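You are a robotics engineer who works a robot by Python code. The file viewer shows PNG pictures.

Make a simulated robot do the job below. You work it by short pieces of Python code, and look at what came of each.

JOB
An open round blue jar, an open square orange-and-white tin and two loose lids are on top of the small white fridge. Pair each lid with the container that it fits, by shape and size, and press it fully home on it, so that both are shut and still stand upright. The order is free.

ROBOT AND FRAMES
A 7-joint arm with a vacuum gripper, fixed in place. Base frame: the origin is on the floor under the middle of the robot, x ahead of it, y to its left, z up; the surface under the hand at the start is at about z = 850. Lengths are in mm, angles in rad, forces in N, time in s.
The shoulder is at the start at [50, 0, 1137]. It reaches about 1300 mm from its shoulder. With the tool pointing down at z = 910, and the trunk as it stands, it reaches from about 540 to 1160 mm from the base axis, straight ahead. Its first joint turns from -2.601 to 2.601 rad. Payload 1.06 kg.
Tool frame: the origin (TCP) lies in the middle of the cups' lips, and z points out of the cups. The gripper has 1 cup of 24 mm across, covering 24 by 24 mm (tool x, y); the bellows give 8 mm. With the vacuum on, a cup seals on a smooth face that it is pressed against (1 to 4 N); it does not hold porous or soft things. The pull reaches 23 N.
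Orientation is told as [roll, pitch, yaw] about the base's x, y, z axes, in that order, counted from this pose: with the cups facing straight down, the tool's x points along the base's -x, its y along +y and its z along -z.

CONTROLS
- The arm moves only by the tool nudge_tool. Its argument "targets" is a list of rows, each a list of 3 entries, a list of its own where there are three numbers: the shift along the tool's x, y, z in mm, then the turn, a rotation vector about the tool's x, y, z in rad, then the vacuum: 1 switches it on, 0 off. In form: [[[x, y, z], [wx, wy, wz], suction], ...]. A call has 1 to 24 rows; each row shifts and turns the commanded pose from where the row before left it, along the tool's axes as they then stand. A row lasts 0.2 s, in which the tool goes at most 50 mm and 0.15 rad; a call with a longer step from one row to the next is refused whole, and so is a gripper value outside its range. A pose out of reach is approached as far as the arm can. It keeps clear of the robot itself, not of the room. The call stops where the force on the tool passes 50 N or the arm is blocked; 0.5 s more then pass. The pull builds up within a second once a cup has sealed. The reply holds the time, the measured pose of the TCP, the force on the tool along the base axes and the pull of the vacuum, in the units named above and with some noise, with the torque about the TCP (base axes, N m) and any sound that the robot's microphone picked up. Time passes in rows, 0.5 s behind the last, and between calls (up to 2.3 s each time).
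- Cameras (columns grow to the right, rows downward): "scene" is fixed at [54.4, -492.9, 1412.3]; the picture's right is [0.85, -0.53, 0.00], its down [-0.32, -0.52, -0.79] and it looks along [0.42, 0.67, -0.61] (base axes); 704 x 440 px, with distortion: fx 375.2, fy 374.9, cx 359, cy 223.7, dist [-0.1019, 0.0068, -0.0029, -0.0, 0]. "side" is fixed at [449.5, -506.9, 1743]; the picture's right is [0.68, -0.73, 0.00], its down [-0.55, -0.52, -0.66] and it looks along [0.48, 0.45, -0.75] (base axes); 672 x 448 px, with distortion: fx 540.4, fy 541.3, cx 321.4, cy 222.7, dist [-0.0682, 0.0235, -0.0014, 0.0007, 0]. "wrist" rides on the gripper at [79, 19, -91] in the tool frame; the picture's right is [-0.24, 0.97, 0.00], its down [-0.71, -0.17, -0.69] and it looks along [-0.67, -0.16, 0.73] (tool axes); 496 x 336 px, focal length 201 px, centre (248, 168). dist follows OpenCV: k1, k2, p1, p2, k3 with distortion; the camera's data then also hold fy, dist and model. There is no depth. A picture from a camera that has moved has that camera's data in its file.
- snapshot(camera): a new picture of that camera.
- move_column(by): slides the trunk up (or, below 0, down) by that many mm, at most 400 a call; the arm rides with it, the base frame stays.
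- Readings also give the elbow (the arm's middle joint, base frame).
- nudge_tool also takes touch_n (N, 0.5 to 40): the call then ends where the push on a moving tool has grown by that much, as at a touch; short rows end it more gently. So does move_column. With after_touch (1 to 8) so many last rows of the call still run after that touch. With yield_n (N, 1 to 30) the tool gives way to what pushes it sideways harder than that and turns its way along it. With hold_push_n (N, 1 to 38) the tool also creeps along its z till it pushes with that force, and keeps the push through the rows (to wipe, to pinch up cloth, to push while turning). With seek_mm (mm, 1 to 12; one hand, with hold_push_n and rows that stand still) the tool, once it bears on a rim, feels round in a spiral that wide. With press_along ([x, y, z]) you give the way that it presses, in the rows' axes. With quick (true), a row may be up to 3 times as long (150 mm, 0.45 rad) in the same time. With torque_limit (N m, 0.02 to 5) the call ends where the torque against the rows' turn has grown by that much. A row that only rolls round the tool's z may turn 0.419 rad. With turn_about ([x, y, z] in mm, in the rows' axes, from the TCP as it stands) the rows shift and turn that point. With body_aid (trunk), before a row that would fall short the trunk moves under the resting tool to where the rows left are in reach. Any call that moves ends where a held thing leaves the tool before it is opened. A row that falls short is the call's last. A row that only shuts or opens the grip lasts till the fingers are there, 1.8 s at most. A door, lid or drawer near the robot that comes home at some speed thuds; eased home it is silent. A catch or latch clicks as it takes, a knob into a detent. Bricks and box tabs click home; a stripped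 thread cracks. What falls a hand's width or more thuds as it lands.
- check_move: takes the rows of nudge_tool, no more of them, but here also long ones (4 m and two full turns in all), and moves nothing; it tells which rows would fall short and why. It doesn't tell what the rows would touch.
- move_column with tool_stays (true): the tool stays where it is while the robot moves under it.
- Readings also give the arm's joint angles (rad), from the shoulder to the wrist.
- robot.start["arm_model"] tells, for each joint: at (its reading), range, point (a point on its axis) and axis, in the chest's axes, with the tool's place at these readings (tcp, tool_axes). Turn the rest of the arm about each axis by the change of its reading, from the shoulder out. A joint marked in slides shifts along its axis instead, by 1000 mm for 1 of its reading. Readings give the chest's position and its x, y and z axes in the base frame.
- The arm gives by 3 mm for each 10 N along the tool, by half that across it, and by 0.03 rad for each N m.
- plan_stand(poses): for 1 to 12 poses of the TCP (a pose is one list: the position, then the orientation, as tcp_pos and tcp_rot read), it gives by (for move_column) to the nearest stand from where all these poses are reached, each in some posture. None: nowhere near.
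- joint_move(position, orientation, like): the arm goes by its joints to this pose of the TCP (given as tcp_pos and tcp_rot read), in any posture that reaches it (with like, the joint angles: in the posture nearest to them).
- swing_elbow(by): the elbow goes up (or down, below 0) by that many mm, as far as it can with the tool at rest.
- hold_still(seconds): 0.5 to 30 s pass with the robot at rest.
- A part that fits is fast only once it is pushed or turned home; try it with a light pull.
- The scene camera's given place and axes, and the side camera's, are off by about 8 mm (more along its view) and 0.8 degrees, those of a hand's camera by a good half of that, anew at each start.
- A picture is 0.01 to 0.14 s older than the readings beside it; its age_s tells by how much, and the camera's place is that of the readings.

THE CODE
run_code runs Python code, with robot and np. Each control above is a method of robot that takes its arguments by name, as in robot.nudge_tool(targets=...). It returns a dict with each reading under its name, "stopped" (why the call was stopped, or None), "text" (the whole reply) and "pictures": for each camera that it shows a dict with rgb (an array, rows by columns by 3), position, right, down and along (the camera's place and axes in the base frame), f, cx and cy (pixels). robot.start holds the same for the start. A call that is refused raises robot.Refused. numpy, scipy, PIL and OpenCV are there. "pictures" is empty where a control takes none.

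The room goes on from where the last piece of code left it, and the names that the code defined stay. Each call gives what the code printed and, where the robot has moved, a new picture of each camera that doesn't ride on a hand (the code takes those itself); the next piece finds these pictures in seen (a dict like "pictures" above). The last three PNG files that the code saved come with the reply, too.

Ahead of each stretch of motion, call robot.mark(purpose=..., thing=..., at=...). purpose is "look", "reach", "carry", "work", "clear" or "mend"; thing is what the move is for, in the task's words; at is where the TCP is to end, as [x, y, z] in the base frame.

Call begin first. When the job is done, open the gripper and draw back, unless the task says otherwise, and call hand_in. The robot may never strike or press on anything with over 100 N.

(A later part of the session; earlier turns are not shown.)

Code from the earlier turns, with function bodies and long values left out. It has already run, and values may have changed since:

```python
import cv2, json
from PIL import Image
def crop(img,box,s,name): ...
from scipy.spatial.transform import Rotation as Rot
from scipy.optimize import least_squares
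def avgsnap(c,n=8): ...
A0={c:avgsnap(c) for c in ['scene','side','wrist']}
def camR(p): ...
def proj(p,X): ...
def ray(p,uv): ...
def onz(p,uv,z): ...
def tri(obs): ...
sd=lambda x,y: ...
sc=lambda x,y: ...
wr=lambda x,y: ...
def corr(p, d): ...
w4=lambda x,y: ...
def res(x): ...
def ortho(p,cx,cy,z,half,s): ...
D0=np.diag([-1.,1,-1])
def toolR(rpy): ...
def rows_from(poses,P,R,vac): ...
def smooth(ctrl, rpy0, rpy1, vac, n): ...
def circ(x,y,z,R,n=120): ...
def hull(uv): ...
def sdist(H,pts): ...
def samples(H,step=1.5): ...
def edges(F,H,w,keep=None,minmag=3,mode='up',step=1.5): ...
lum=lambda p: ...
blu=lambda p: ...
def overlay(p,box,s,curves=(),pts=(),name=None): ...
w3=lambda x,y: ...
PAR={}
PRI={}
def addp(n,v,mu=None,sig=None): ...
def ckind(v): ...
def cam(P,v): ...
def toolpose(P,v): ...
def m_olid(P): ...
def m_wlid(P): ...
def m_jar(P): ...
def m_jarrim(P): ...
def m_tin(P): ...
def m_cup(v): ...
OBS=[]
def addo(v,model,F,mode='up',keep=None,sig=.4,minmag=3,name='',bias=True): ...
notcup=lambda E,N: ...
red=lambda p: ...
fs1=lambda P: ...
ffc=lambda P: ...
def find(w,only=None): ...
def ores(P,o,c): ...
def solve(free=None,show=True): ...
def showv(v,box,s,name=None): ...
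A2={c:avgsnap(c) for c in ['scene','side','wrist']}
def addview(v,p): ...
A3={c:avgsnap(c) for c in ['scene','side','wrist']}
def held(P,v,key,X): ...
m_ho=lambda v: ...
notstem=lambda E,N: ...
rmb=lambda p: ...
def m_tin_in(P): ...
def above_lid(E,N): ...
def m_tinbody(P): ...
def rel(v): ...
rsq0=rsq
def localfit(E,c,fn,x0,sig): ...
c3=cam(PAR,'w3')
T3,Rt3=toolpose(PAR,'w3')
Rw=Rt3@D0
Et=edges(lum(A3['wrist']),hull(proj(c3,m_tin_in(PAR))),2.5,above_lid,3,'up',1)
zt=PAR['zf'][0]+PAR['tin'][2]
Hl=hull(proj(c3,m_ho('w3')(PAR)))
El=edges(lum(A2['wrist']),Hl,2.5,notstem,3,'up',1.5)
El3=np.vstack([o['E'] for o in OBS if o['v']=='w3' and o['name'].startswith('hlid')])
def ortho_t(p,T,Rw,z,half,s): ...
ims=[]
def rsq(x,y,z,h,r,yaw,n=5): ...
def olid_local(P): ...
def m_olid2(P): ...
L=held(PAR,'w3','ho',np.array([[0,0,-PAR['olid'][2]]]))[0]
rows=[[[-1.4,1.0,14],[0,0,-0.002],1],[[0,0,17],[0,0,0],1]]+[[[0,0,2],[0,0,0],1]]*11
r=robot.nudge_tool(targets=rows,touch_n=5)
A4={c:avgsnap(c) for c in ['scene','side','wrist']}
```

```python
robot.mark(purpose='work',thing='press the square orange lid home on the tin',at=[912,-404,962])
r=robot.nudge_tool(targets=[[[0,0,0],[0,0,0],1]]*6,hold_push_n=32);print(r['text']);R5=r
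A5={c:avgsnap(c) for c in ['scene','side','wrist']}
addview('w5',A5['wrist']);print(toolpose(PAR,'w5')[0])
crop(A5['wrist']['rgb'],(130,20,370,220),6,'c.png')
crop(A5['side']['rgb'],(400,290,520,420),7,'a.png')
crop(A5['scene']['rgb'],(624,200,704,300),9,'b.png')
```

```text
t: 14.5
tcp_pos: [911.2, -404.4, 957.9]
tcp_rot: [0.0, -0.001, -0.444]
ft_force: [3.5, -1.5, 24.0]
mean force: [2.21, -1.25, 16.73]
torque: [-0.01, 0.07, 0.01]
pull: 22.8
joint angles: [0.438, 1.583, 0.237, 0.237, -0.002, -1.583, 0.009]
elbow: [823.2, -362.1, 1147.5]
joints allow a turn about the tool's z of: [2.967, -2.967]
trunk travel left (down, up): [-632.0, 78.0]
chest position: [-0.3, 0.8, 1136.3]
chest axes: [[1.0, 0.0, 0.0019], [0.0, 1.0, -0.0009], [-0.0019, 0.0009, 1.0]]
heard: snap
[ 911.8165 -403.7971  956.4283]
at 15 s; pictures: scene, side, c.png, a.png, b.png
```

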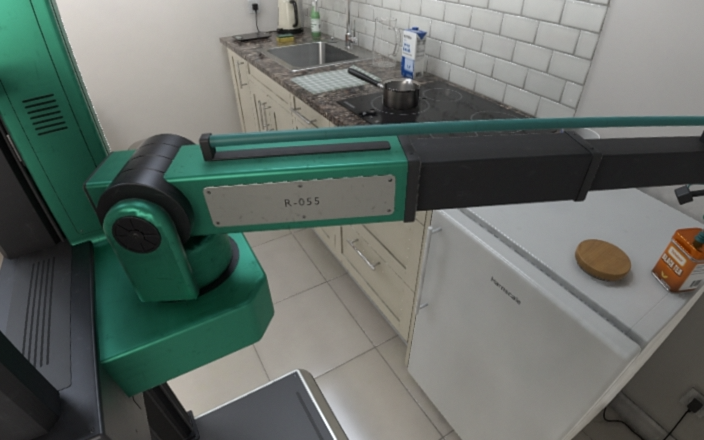

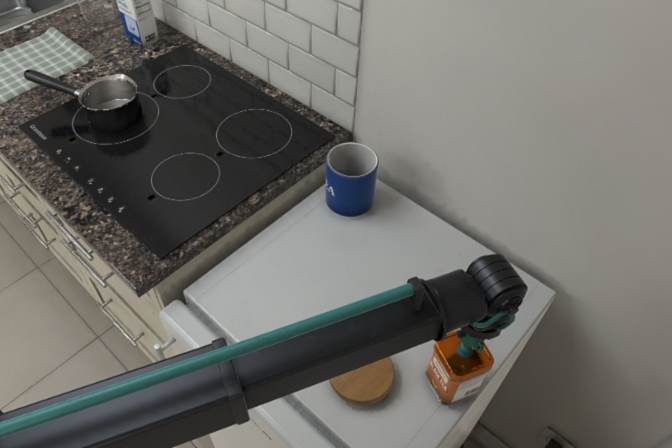

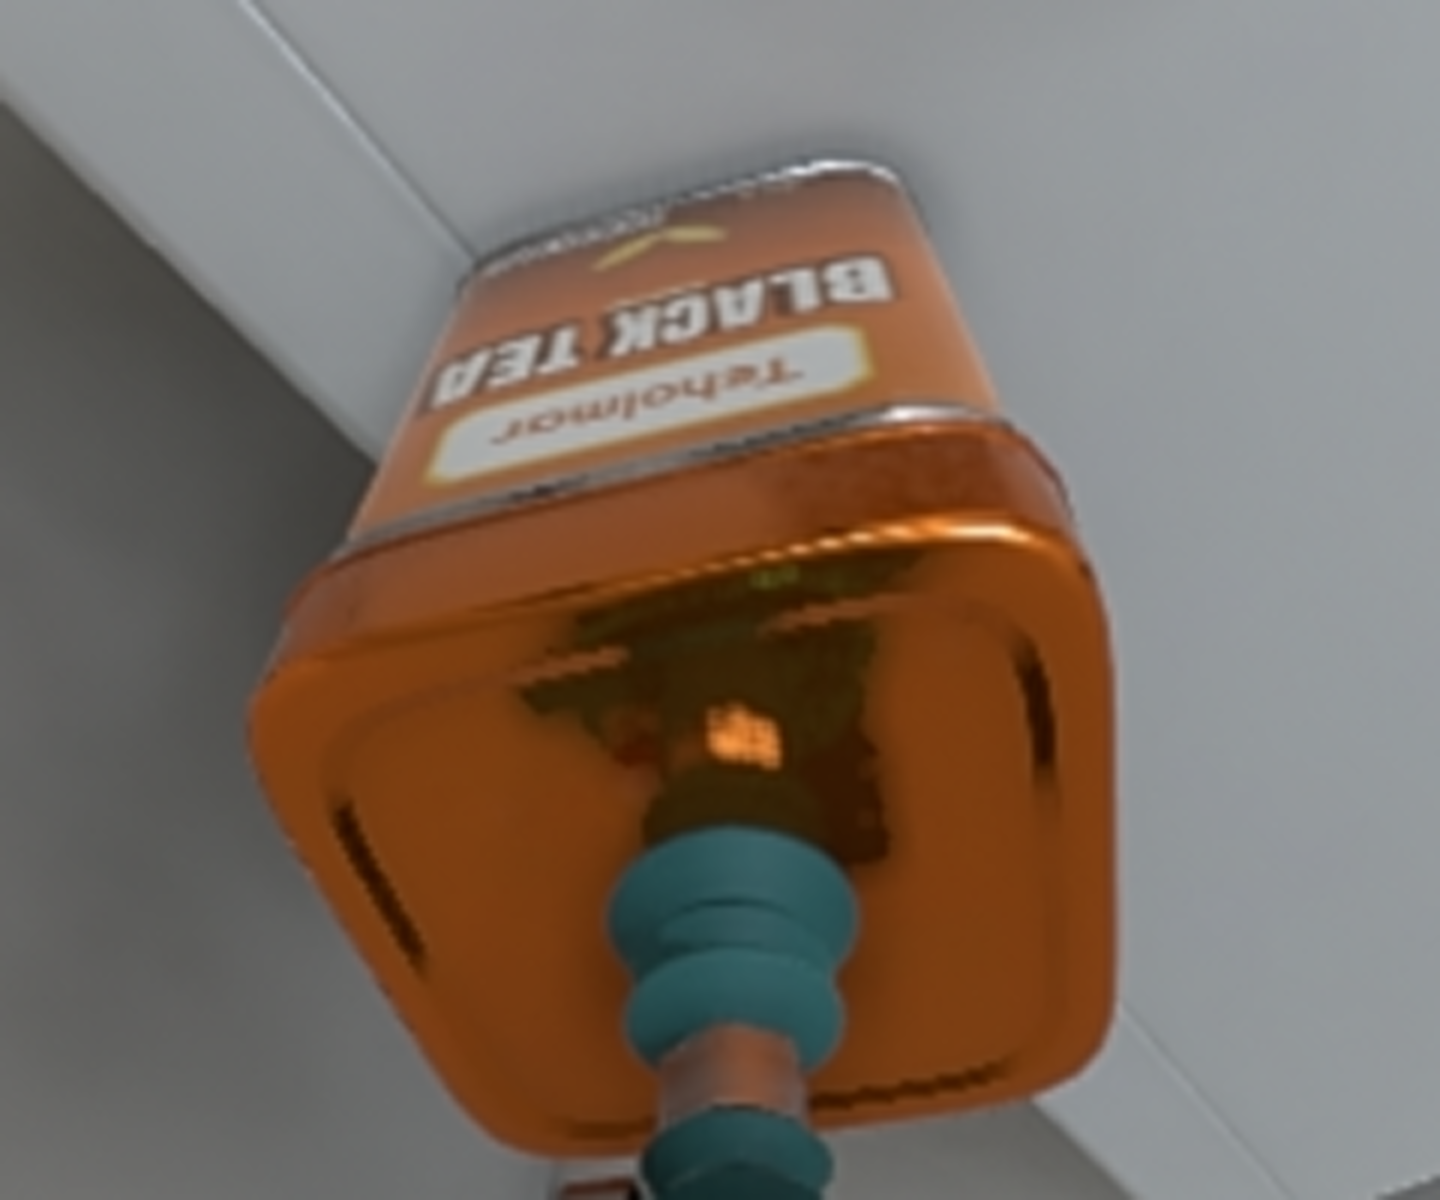

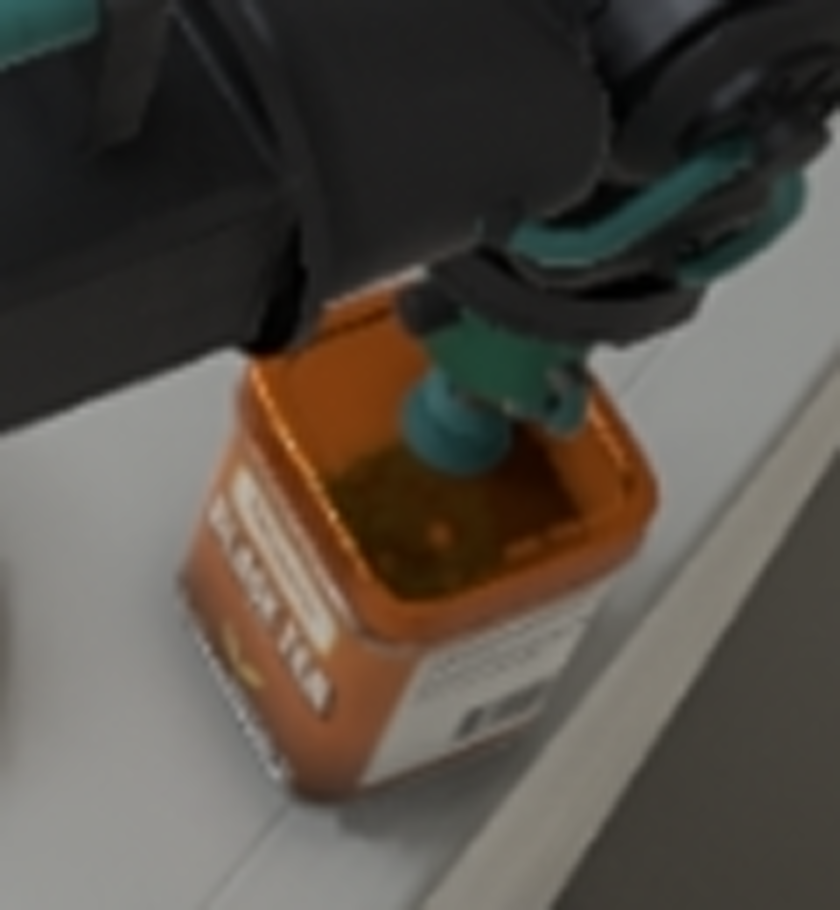

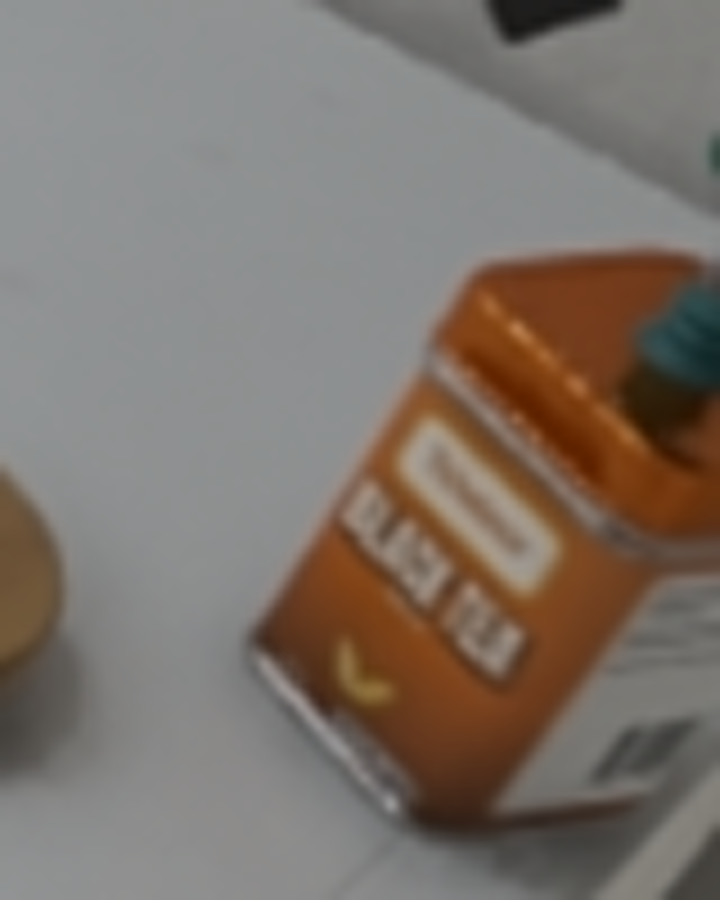

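```python
def fitlid(views,local,x0,sig,it=3):
    x=np.array(x0,float)
    mod=lambda x:x[:3]+local@Rot.from_euler('xyz',x[3:]).as_matrix().T
    for k in range(it):
        Es=[edges(F,hull(proj(c,mod(x))),w*(1 if k==0 else .6),kp,3,'up') for c,F,kp,w in views]
        f=lambda y:np.concatenate([sdist(hull(proj(v[0],mod(y))),E)/.3 for v,E in zip(views,Es) if len(E)]+[(y-x0)/sig])
        x=least_squares(f,x,loss='soft_l1',x_scale=sig).x
    return x,[len(E) for E in Es]
for A,v,z in((A4,'w4',966),(A5,'w5',964)):
    vs=[(cam(PAR,v),blu(A['wrist']),lambda E,N:notstem(E,N)&(E[:,1]>120),3),
        (cam(PAR,'side'),blu(A['side']),lambda E,N:(E[:,0]>488)&(E[:,1]>349)&(E[:,1]<367)|(E[:,0]<437)&(E[:,1]>342)&(E[:,1]<349),1.5),
        (cam(PAR,'scene'),blu(A['scene']),lambda E,N:(E[:,1]<237)&(E[:,0]<699),1.5)]
    print(v,fitlid(vs,olid_local(PAR),np.array([911,-404.6,z,0,0,-.45]),np.array([3,3,3,.03,.03,.05])))
    print(v,fitlid(vs[1:],olid_local(PAR),np.array([911,-404.6,z,0,0,-.45]),np.array([.01,.01,3,.0001,.0001,.0001])))
```

```text
w4 (array([ 911.1883, -404.0969,  965.5727,   -0.0037,    0.0083,   -0.4502]), [146, 18, 22])
w4 (array([ 910.9997, -404.599 ,  965.637 ,    0.    ,    0.    ,   -0.45  ]), [18, 21])
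w5 (array([ 911.772 , -404.4378,  964.8916,   -0.0041,    0.0055,   -0.4508]), [161, 18, 22])
w5 (array([ 911.0006, -404.6013,  964.2823,   -0.    ,   -0.    ,   -0.45  ]), [18, 22])
at 15 s; pictures: none, as the robot has not moved
```

```python
robot.mark(purpose='work',thing='light pull on the square orange lid',at=[911.5,-404,968])
r=robot.nudge_tool(targets=[[[0,0,-d],[0,0,0],1] for d in(5,7,5,2.5,0,0)]);print(r['text']);R6=r
A6={c:avgsnap(c) for c in ['scene','side','wrist']}
addview('w6',A6['wrist']);print(toolpose(PAR,'w6')[0])
Image.fromarray(np.hstack([overlay(A['scene'],(624,200,704,300),9) for A in(A5,A6)])).save('b.png')
crop(A6['wrist']['rgb'],(130,20,370,220),5,'c.png')
def shift(a,b,box):
    x0,y0,x1,y1=box;W=np.array([[1,0,x0],[0,1,y0]],np.float32)
    cc,W=cv2.findTransformECC(np.ascontiguousarray(lum(a)[y0:y1,x0:x1]),lum(b),W,cv2.MOTION_TRANSLATION,(3,100,1e-6),None,1)
    return cc,W[:,2]-[x0,y0]
print(shift(A5['scene'],A6['scene'],(660,258,684,280)),shift(A0['scene'],A5['scene'],(660,258,684,280)),np.diff(proj(cam(PAR,'scene'),[[878,-390,900],[878,-390,901]]),axis=0))
```

```text
t: 15.8
tcp_pos: [912.1, -403.8, 965.0]
tcp_rot: [-0.001, 0.001, -0.448]
ft_force: [0.3, 0.2, -2.2]
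mean force: [-0.05, 0.39, -2.49]
torque: [-0.01, -0.02, -0.03]
pull: 23.0
joint angles: [0.438, 1.592, 0.236, 0.236, -0.002, -1.595, 0.009]
elbow: [821.7, -360.7, 1156.3]
joints allow a turn about the tool's z of: [2.967, -2.967]
trunk travel left (down, up): [-632.0, 78.0]
chest position: [0.5, -0.1, 1137.2]
chest axes: [[1.0, 0.0, -0.0001], [0.0, 1.0, 0.0001], [0.0001, -0.0001, 1.0]]
[ 912.6824 -404.1348  963.5778]
(0.9894735278173993, array([ 1.3186, -2.1536])) (0.9968240945799814, array([-0.0789, -0.0226])) [[ 0.237  -0.3517]]
at 16 s; pictures: scene, side, b.png, c.png
```

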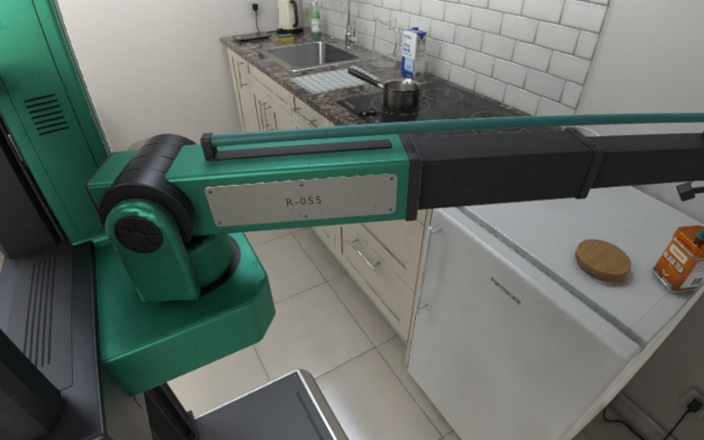

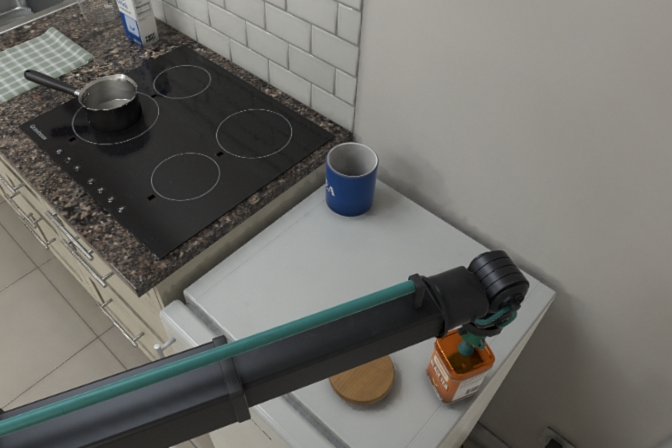

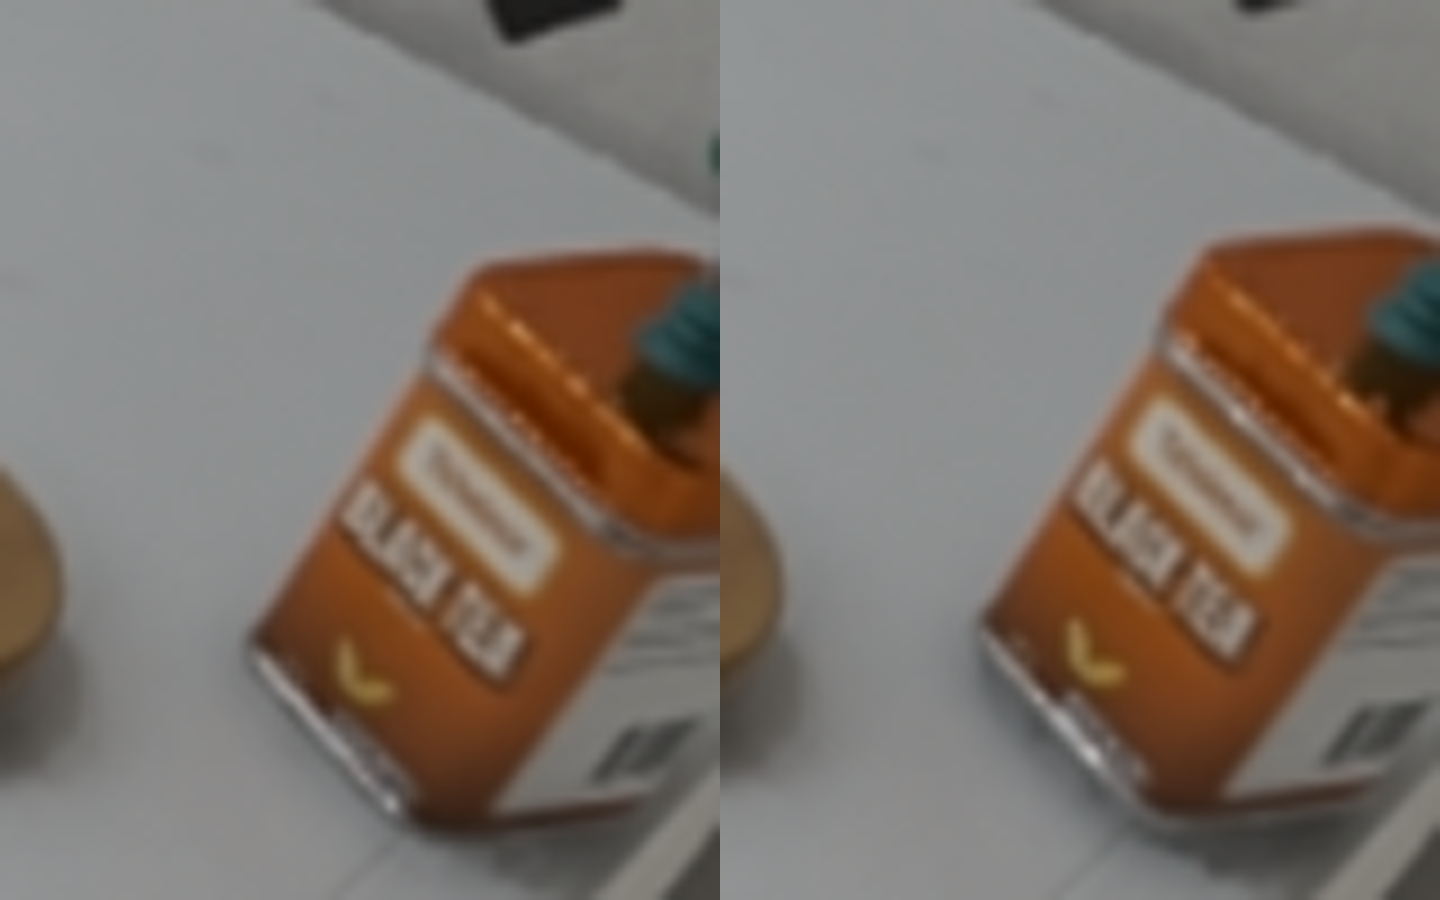

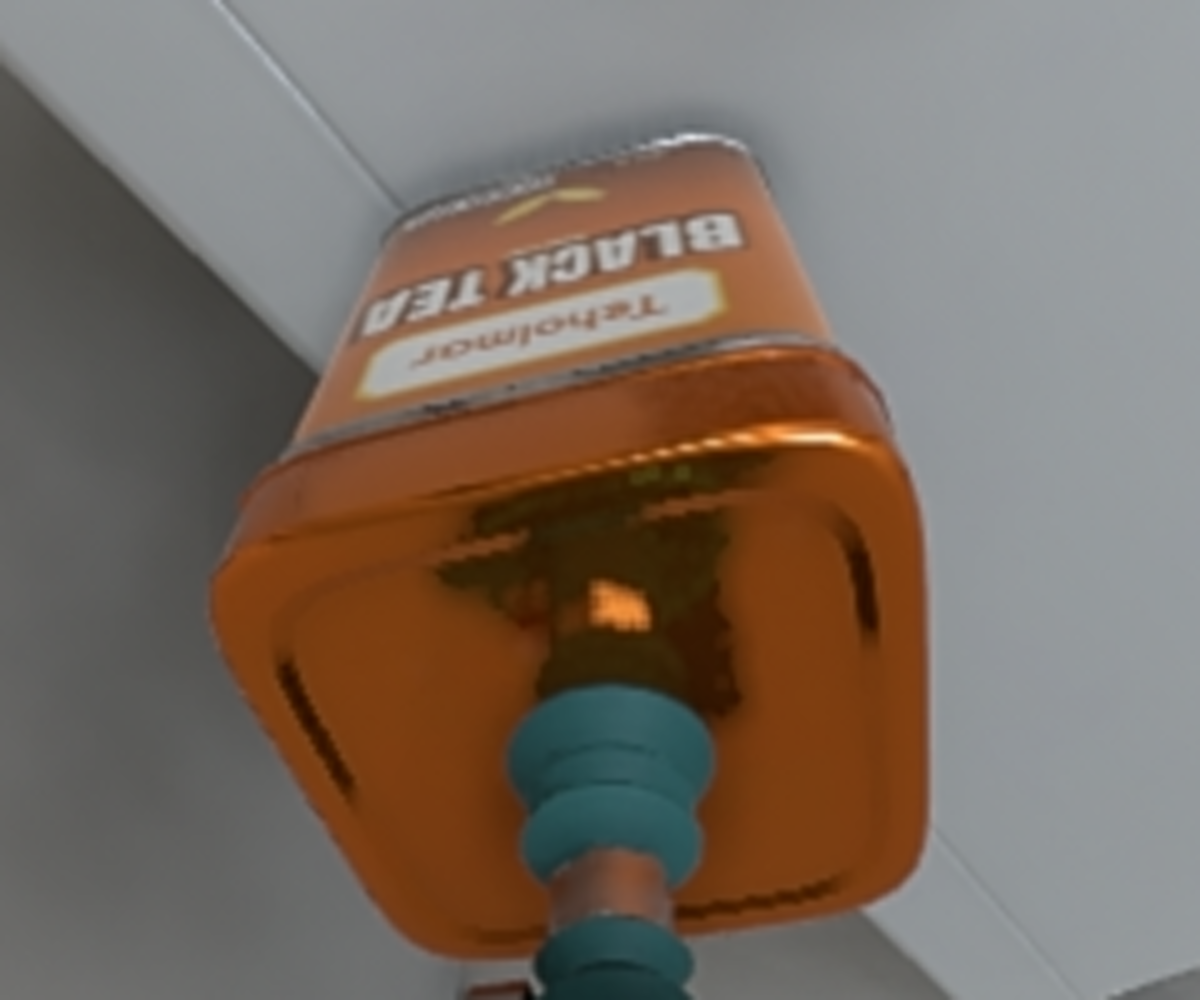

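```python
robot.mark(purpose='carry',thing='shut tin back onto the fridge',at=[912,-404,957.5])
r=robot.nudge_tool(targets=[[[0,0,d],[0,0,0],1] for d in(3,2,1.5,1,1,1)],touch_n=3.5);print(r['text'])
if r['ft_force'][2]>-1.3:
    robot.mark(purpose='clear',thing='square orange lid on the tin',at=[912,-404,985])
    r=robot.nudge_tool(targets=[[[0,0,-d],[0,0,0],0] for d in(0,0,0,4,9,14)]);print(r['text'])
R7=r
A7={c:avgsnap(c) for c in ['scene','side','wrist']}
addview('w7',A7['wrist']);print(toolpose(PAR,'w7')[0])
print(shift(A5['scene'],A7['scene'],(660,258,684,280)))
crop(A7['wrist']['rgb'],(130,20,370,220),5,'c.png')
```

```text
t: 17.4
tcp_pos: [911.8, -404.3, 960.6]
tcp_rot: [-0.002, 0.001, -0.446]
ft_force: [0.5, 1.0, 1.2]
torque: [-0.01, -0.04, 0.0]
pull: 22.6
joint angles: [0.438, 1.588, 0.236, 0.236, -0.002, -1.59, 0.009]
elbow: [822.2, -360.7, 1152.8]
joints allow a turn about the tool's z of: [2.967, -2.967]
trunk travel left (down, up): [-632.0, 78.0]
chest position: [0.3, -0.0, 1137.2]
chest axes: [[1.0, 0.0, 0.0001], [0.0, 1.0, 0.0], [-0.0001, 0.0, 1.0]]
stopped in row 5: the force on the tool changed by as much as was asked; the commanded pose now lies on the row's line, as far along as the tool got
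t: 19.4
tcp_pos: [913.1, -403.0, 987.2]
tcp_rot: [-0.002, 0.001, -0.446]
ft_force: [0.0, -0.3, 0.6]
torque: [-0.02, 0.01, 0.01]
pull: 0.1
joint angles: [0.438, 1.616, 0.236, 0.236, -0.002, -1.618, 0.009]
elbow: [819.0, -362.9, 1176.2]
joints allow a turn about the tool's z of: [2.967, -2.967]
trunk travel left (down, up): [-632.0, 78.0]
chest position: [0.4, -0.0, 1137.2]
chest axes: [[1.0, 0.0, 0.0], [0.0, 1.0, 0.0], [0.0, 0.0, 1.0]]
[ 911.3487 -403.6704  985.4309]
(0.9991839034127774, array([-0.0278, -0.1081]))
at 19 s; pictures: scene, side, c.png
```

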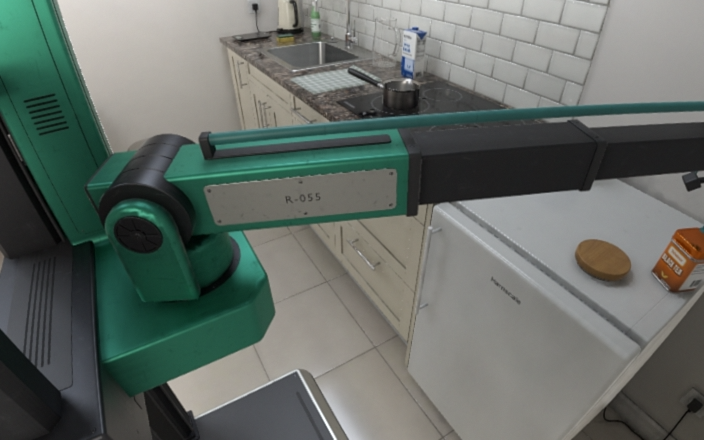

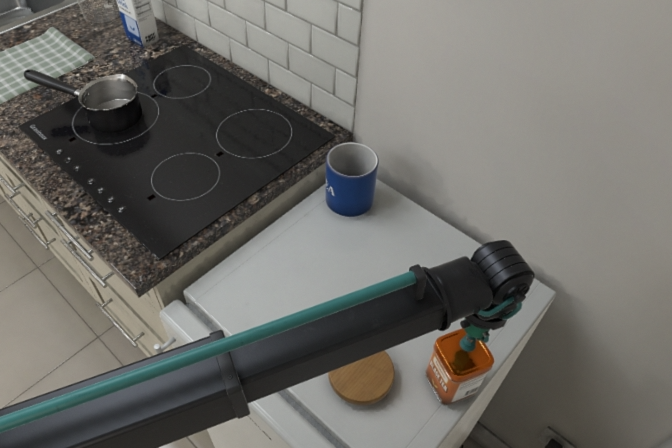

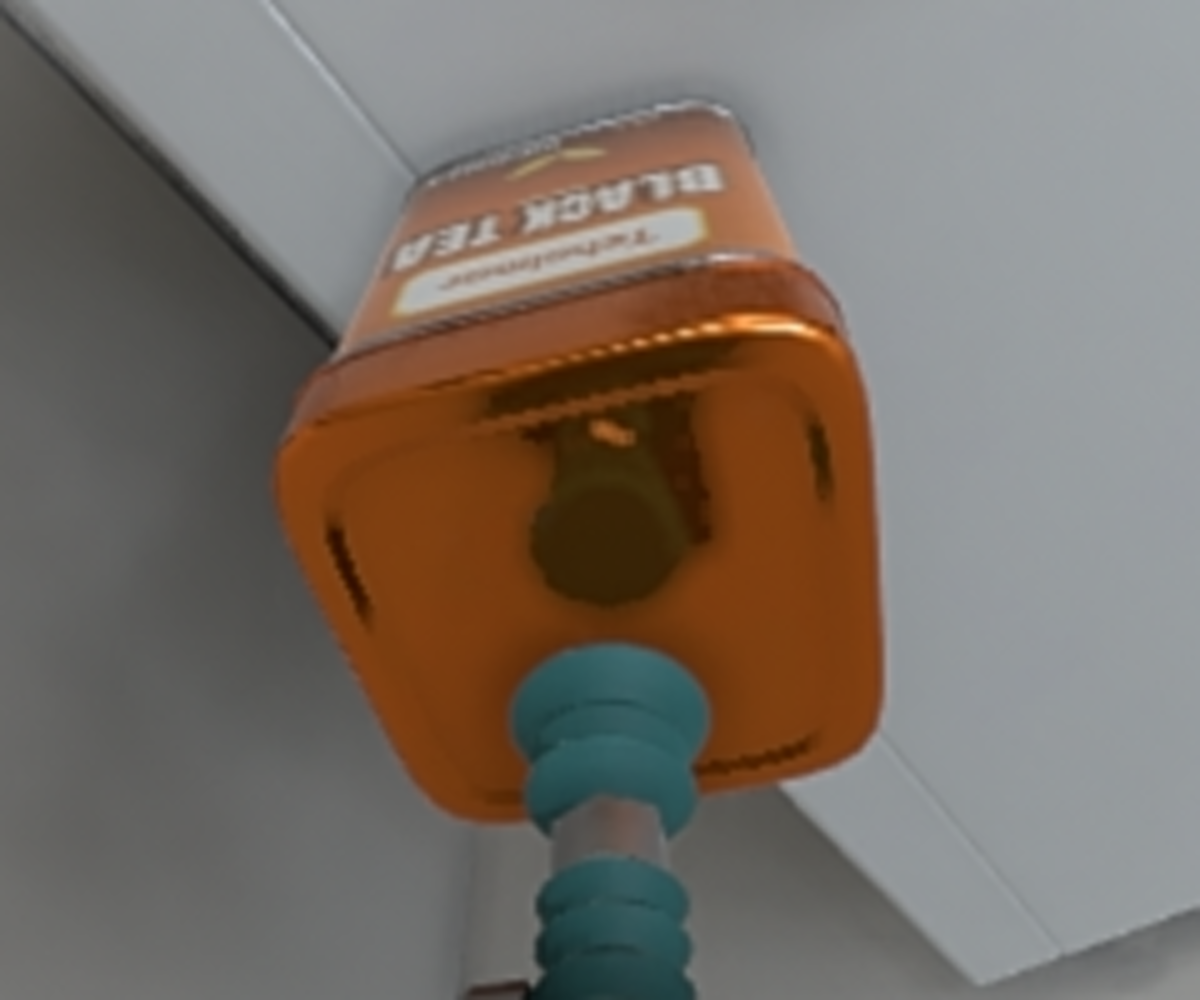

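```python
Pc=np.array([912,-403.9,986.2]);yaw0=-0.447;yawW=-0.35
W=np.r_[PAR['wlid'][:2],902]
rows,ps=smooth([Pc,[885,-372,1020],[W[0],W[1],1010],W],[0,0,yaw0],[0,0,yawW],0,10)
print(np.array([p[0] for p in ps]).round())
robot.mark(purpose='reach',thing='round wooden lid',at=[float(W[0]),float(W[1]),876])
r=robot.nudge_tool(targets=rows);print(r['text']);R8=r
A8={c:avgsnap(c) for c in ['scene','side','wrist']}
addview('w8',A8['wrist']);print(W,toolpose(PAR,'w8')[0])
overlay(A8['wrist'],(0,0,496,336),3,[hull(proj(cam(PAR,'w8'),m_wlid(PAR)))],name='c.png');
```

```text
[[ 909. -401.  989.]
 [ 900. -390.  997.]
 [ 885. -371. 1002.]
 [ 865. -347. 1002.]
 [ 844. -322.  993.]
 [ 827. -300.  973.]
 [ 816. -287.  947.]
 [ 812. -282.  923.]
 [ 811. -281.  907.]
 [ 811. -281.  902.]]
t: 21.9
tcp_pos: [810.2, -280.3, 902.3]
tcp_rot: [-0.006, -0.003, -0.353]
ft_force: [0.6, 0.3, 0.6]
torque: [-0.02, 0.03, -0.05]
pull: 0.0
joint angles: [0.353, 1.518, 0.166, 0.166, -0.005, -1.517, 0.0]
elbow: [714.2, -246.6, 1099.6]
joints allow a turn about the tool's z of: [2.967, -2.967]
trunk travel left (down, up): [-632.0, 78.0]
chest position: [0.4, -0.0, 1137.2]
chest axes: [[1.0, 0.0, 0.0], [0.0, 1.0, 0.0], [0.0, 0.0, 1.0]]
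[ 810.5696 -280.7107  902.    ] [ 809.9525 -281.5847  900.6038]
at 22 s; pictures: scene, side, c.png
```

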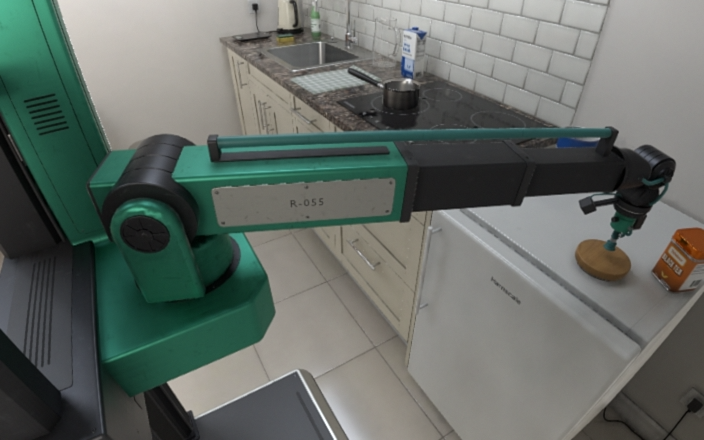

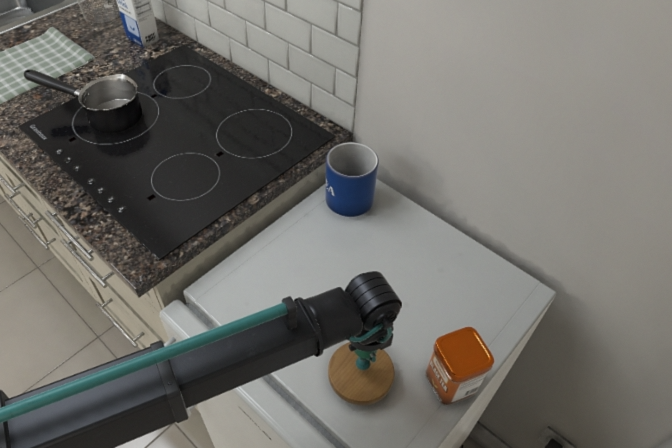

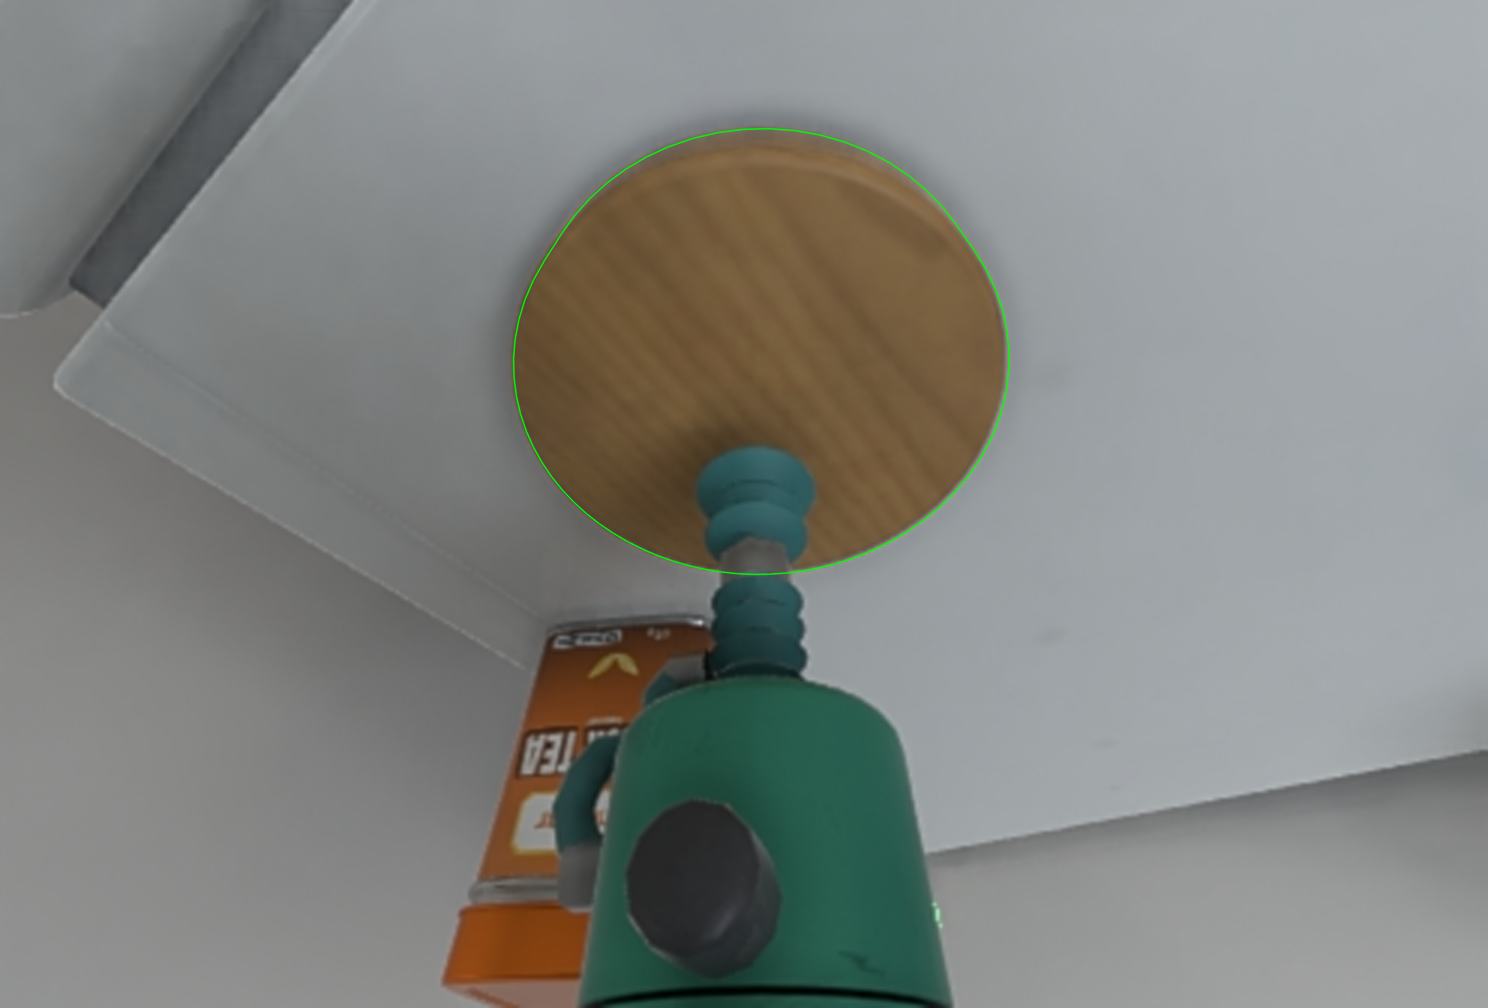

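```python
robot.mark(purpose='reach',thing='round wooden lid',at=[float(W[0]),float(W[1]),875])
rows=[[[-0.2,0.5,16],[0,0,0],0]]+[[[0,0,d],[0,0,0],1] for d in(5,3,2,2,2,2,2)]
r=robot.nudge_tool(targets=rows,touch_n=3.5);print(r['text']);R9=r
A9={c:avgsnap(c) for c in ['scene','side','wrist']}
addview('w9',A9['wrist']);print(toolpose(PAR,'w9')[0])
overlay(A9['wrist'],(0,0,496,336),2,[hull(proj(cam(PAR,'w9'),m_wlid(PAR)))],name='c.png');
```

```text
t: 23.9
tcp_pos: [810.8, -278.2, 877.4]
tcp_rot: [-0.003, 0.004, -0.354]
ft_force: [0.0, -0.2, 0.8]
torque: [-0.02, -0.02, 0.0]
pull: 22.8
joint angles: [0.353, 1.489, 0.168, 0.168, -0.003, -1.494, 0.002]
elbow: [716.3, -242.6, 1080.4]
joints allow a turn about the tool's z of: [2.967, -2.967]
trunk travel left (down, up): [-632.0, 78.0]
chest position: [0.3, -0.0, 1137.2]
chest axes: [[1.0, 0.0, 0.0001], [0.0, 1.0, 0.0], [-0.0001, 0.0, 1.0]]
stopped in row 5: the force on the tool changed by as much as was asked; the commanded pose now lies on the row's line, as far along as the tool got
[ 811.358  -280.1284  875.6575]
at 24 s; pictures: scene, side, c.png
```

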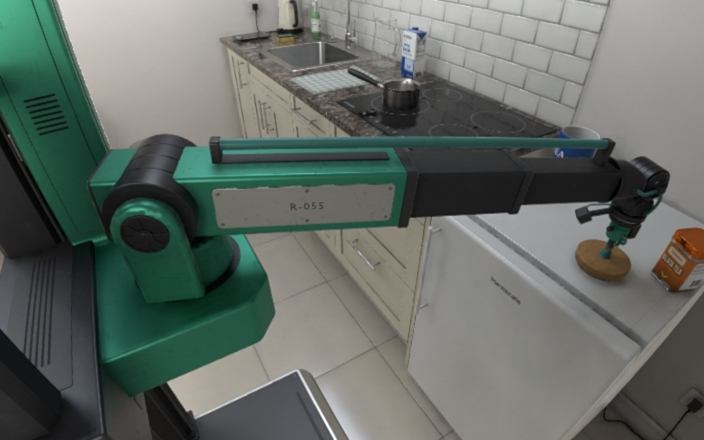

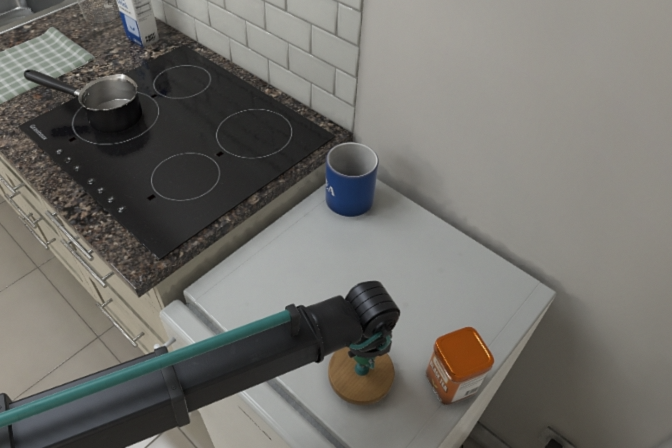

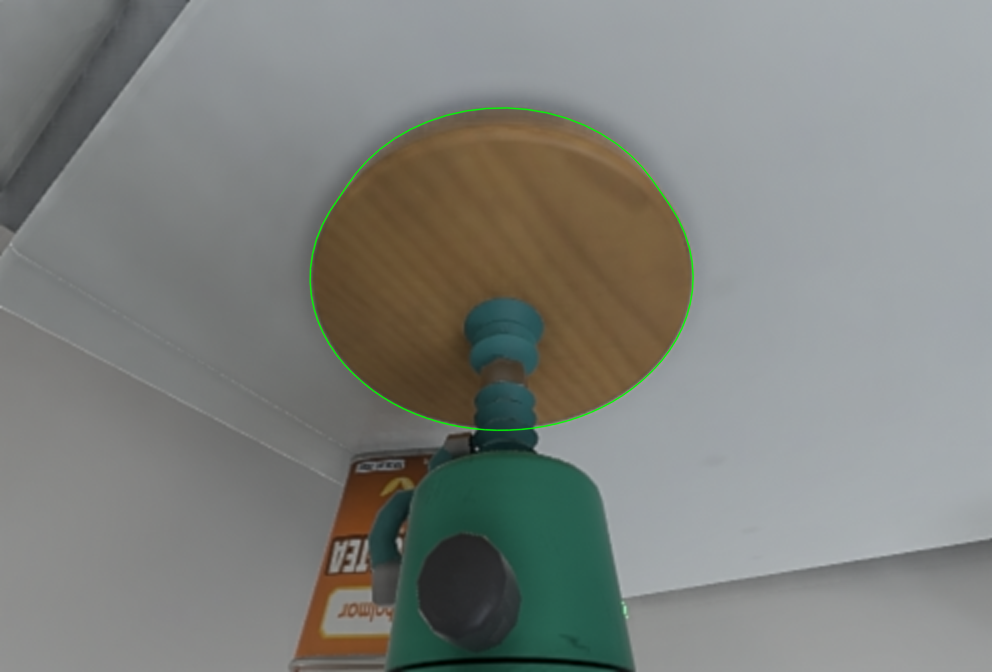

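```python
Pc=np.array([810.9,-280.3,876.0])
J=np.r_[PAR['jar'][:2]+[.5,.5],1045];yawJ=0.0
rows,ps=smooth([Pc,[811,-280,1010],[1040,-60,1085],J],[0,0,yawW],[0,0,yawJ],1,18)
print(max(np.linalg.norm(r_[0]) for r_ in rows),np.array([p[0] for p in ps]).round())
ck=robot.check_move(targets=rows)['text'];print(ck)
if 'every row' in ck:
    robot.mark(purpose='carry',thing='round wooden lid to the blue jar',at=[float(J[0]),float(J[1]),1000])
    r=robot.nudge_tool(targets=rows);print(r['text']);R10=r
    A10={c:avgsnap(c) for c in ['scene','side','wrist']}
    addview('w10',A10['wrist']);addview('side10',A10['side']);addview('scene10',A10['scene'])
    print(J,toolpose(PAR,'w10')[0])
    c_=cam(PAR,'w10')
    overlay(A10['wrist'],(130,0,370,230),6,[hull(proj(c_,m_jarrim(PAR))),hull(proj(c_,m_jar(PAR)))],name='c.png')
    crop(A10['side']['rgb'],(300,90,410,225),7,'a.png')
    crop(A10['scene']['rgb'],(535,80,635,190),8,'b.png')
```

```text
43.72850416547747 [[ 811. -280.  880.]
 [ 812. -279.  891.]
 [ 816. -276.  909.]
 [ 824. -267.  931.]
 [ 839. -253.  954.]
 [ 860. -233.  976.]
 [ 884. -210.  997.]
 [ 912. -183. 1014.]
 [ 942. -154. 1029.]
 [ 972. -125. 1040.]
 [1002.  -96. 1048.]
 [1031.  -69. 1053.]
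 [1057.  -44. 1056.]
 [1079.  -23. 1055.]
 [1098.   -6. 1053.]
 [1111.    7. 1049.]
 [1119.   14. 1046.]
 [1121.   17. 1045.]]
every row is in reach
t: 27.8
tcp_pos: [1122.3, 17.1, 1046.3]
tcp_rot: [-0.001, 0.002, -0.003]
ft_force: [0.8, -0.3, -0.5]
torque: [-0.05, -0.01, -0.01]
pull: 22.4
joint angles: [-0.016, 1.667, 0.298, 0.298, 0.0, -1.667, 0.019]
elbow: [1021.0, 14.6, 1231.8]
joints allow a turn about the tool's z of: [2.967, -2.967]
trunk travel left (down, up): [-632.0, 78.0]
chest position: [0.4, 0.1, 1137.2]
chest axes: [[1.0, 0.0, 0.0], [0.0, 1.0, -0.0001], [0.0, 0.0001, 1.0]]
[1121.376    16.7464 1045.    ] [1122.2739   15.666  1045.481 ]
at 28 s; pictures: scene, side, c.png, a.png, b.png
```

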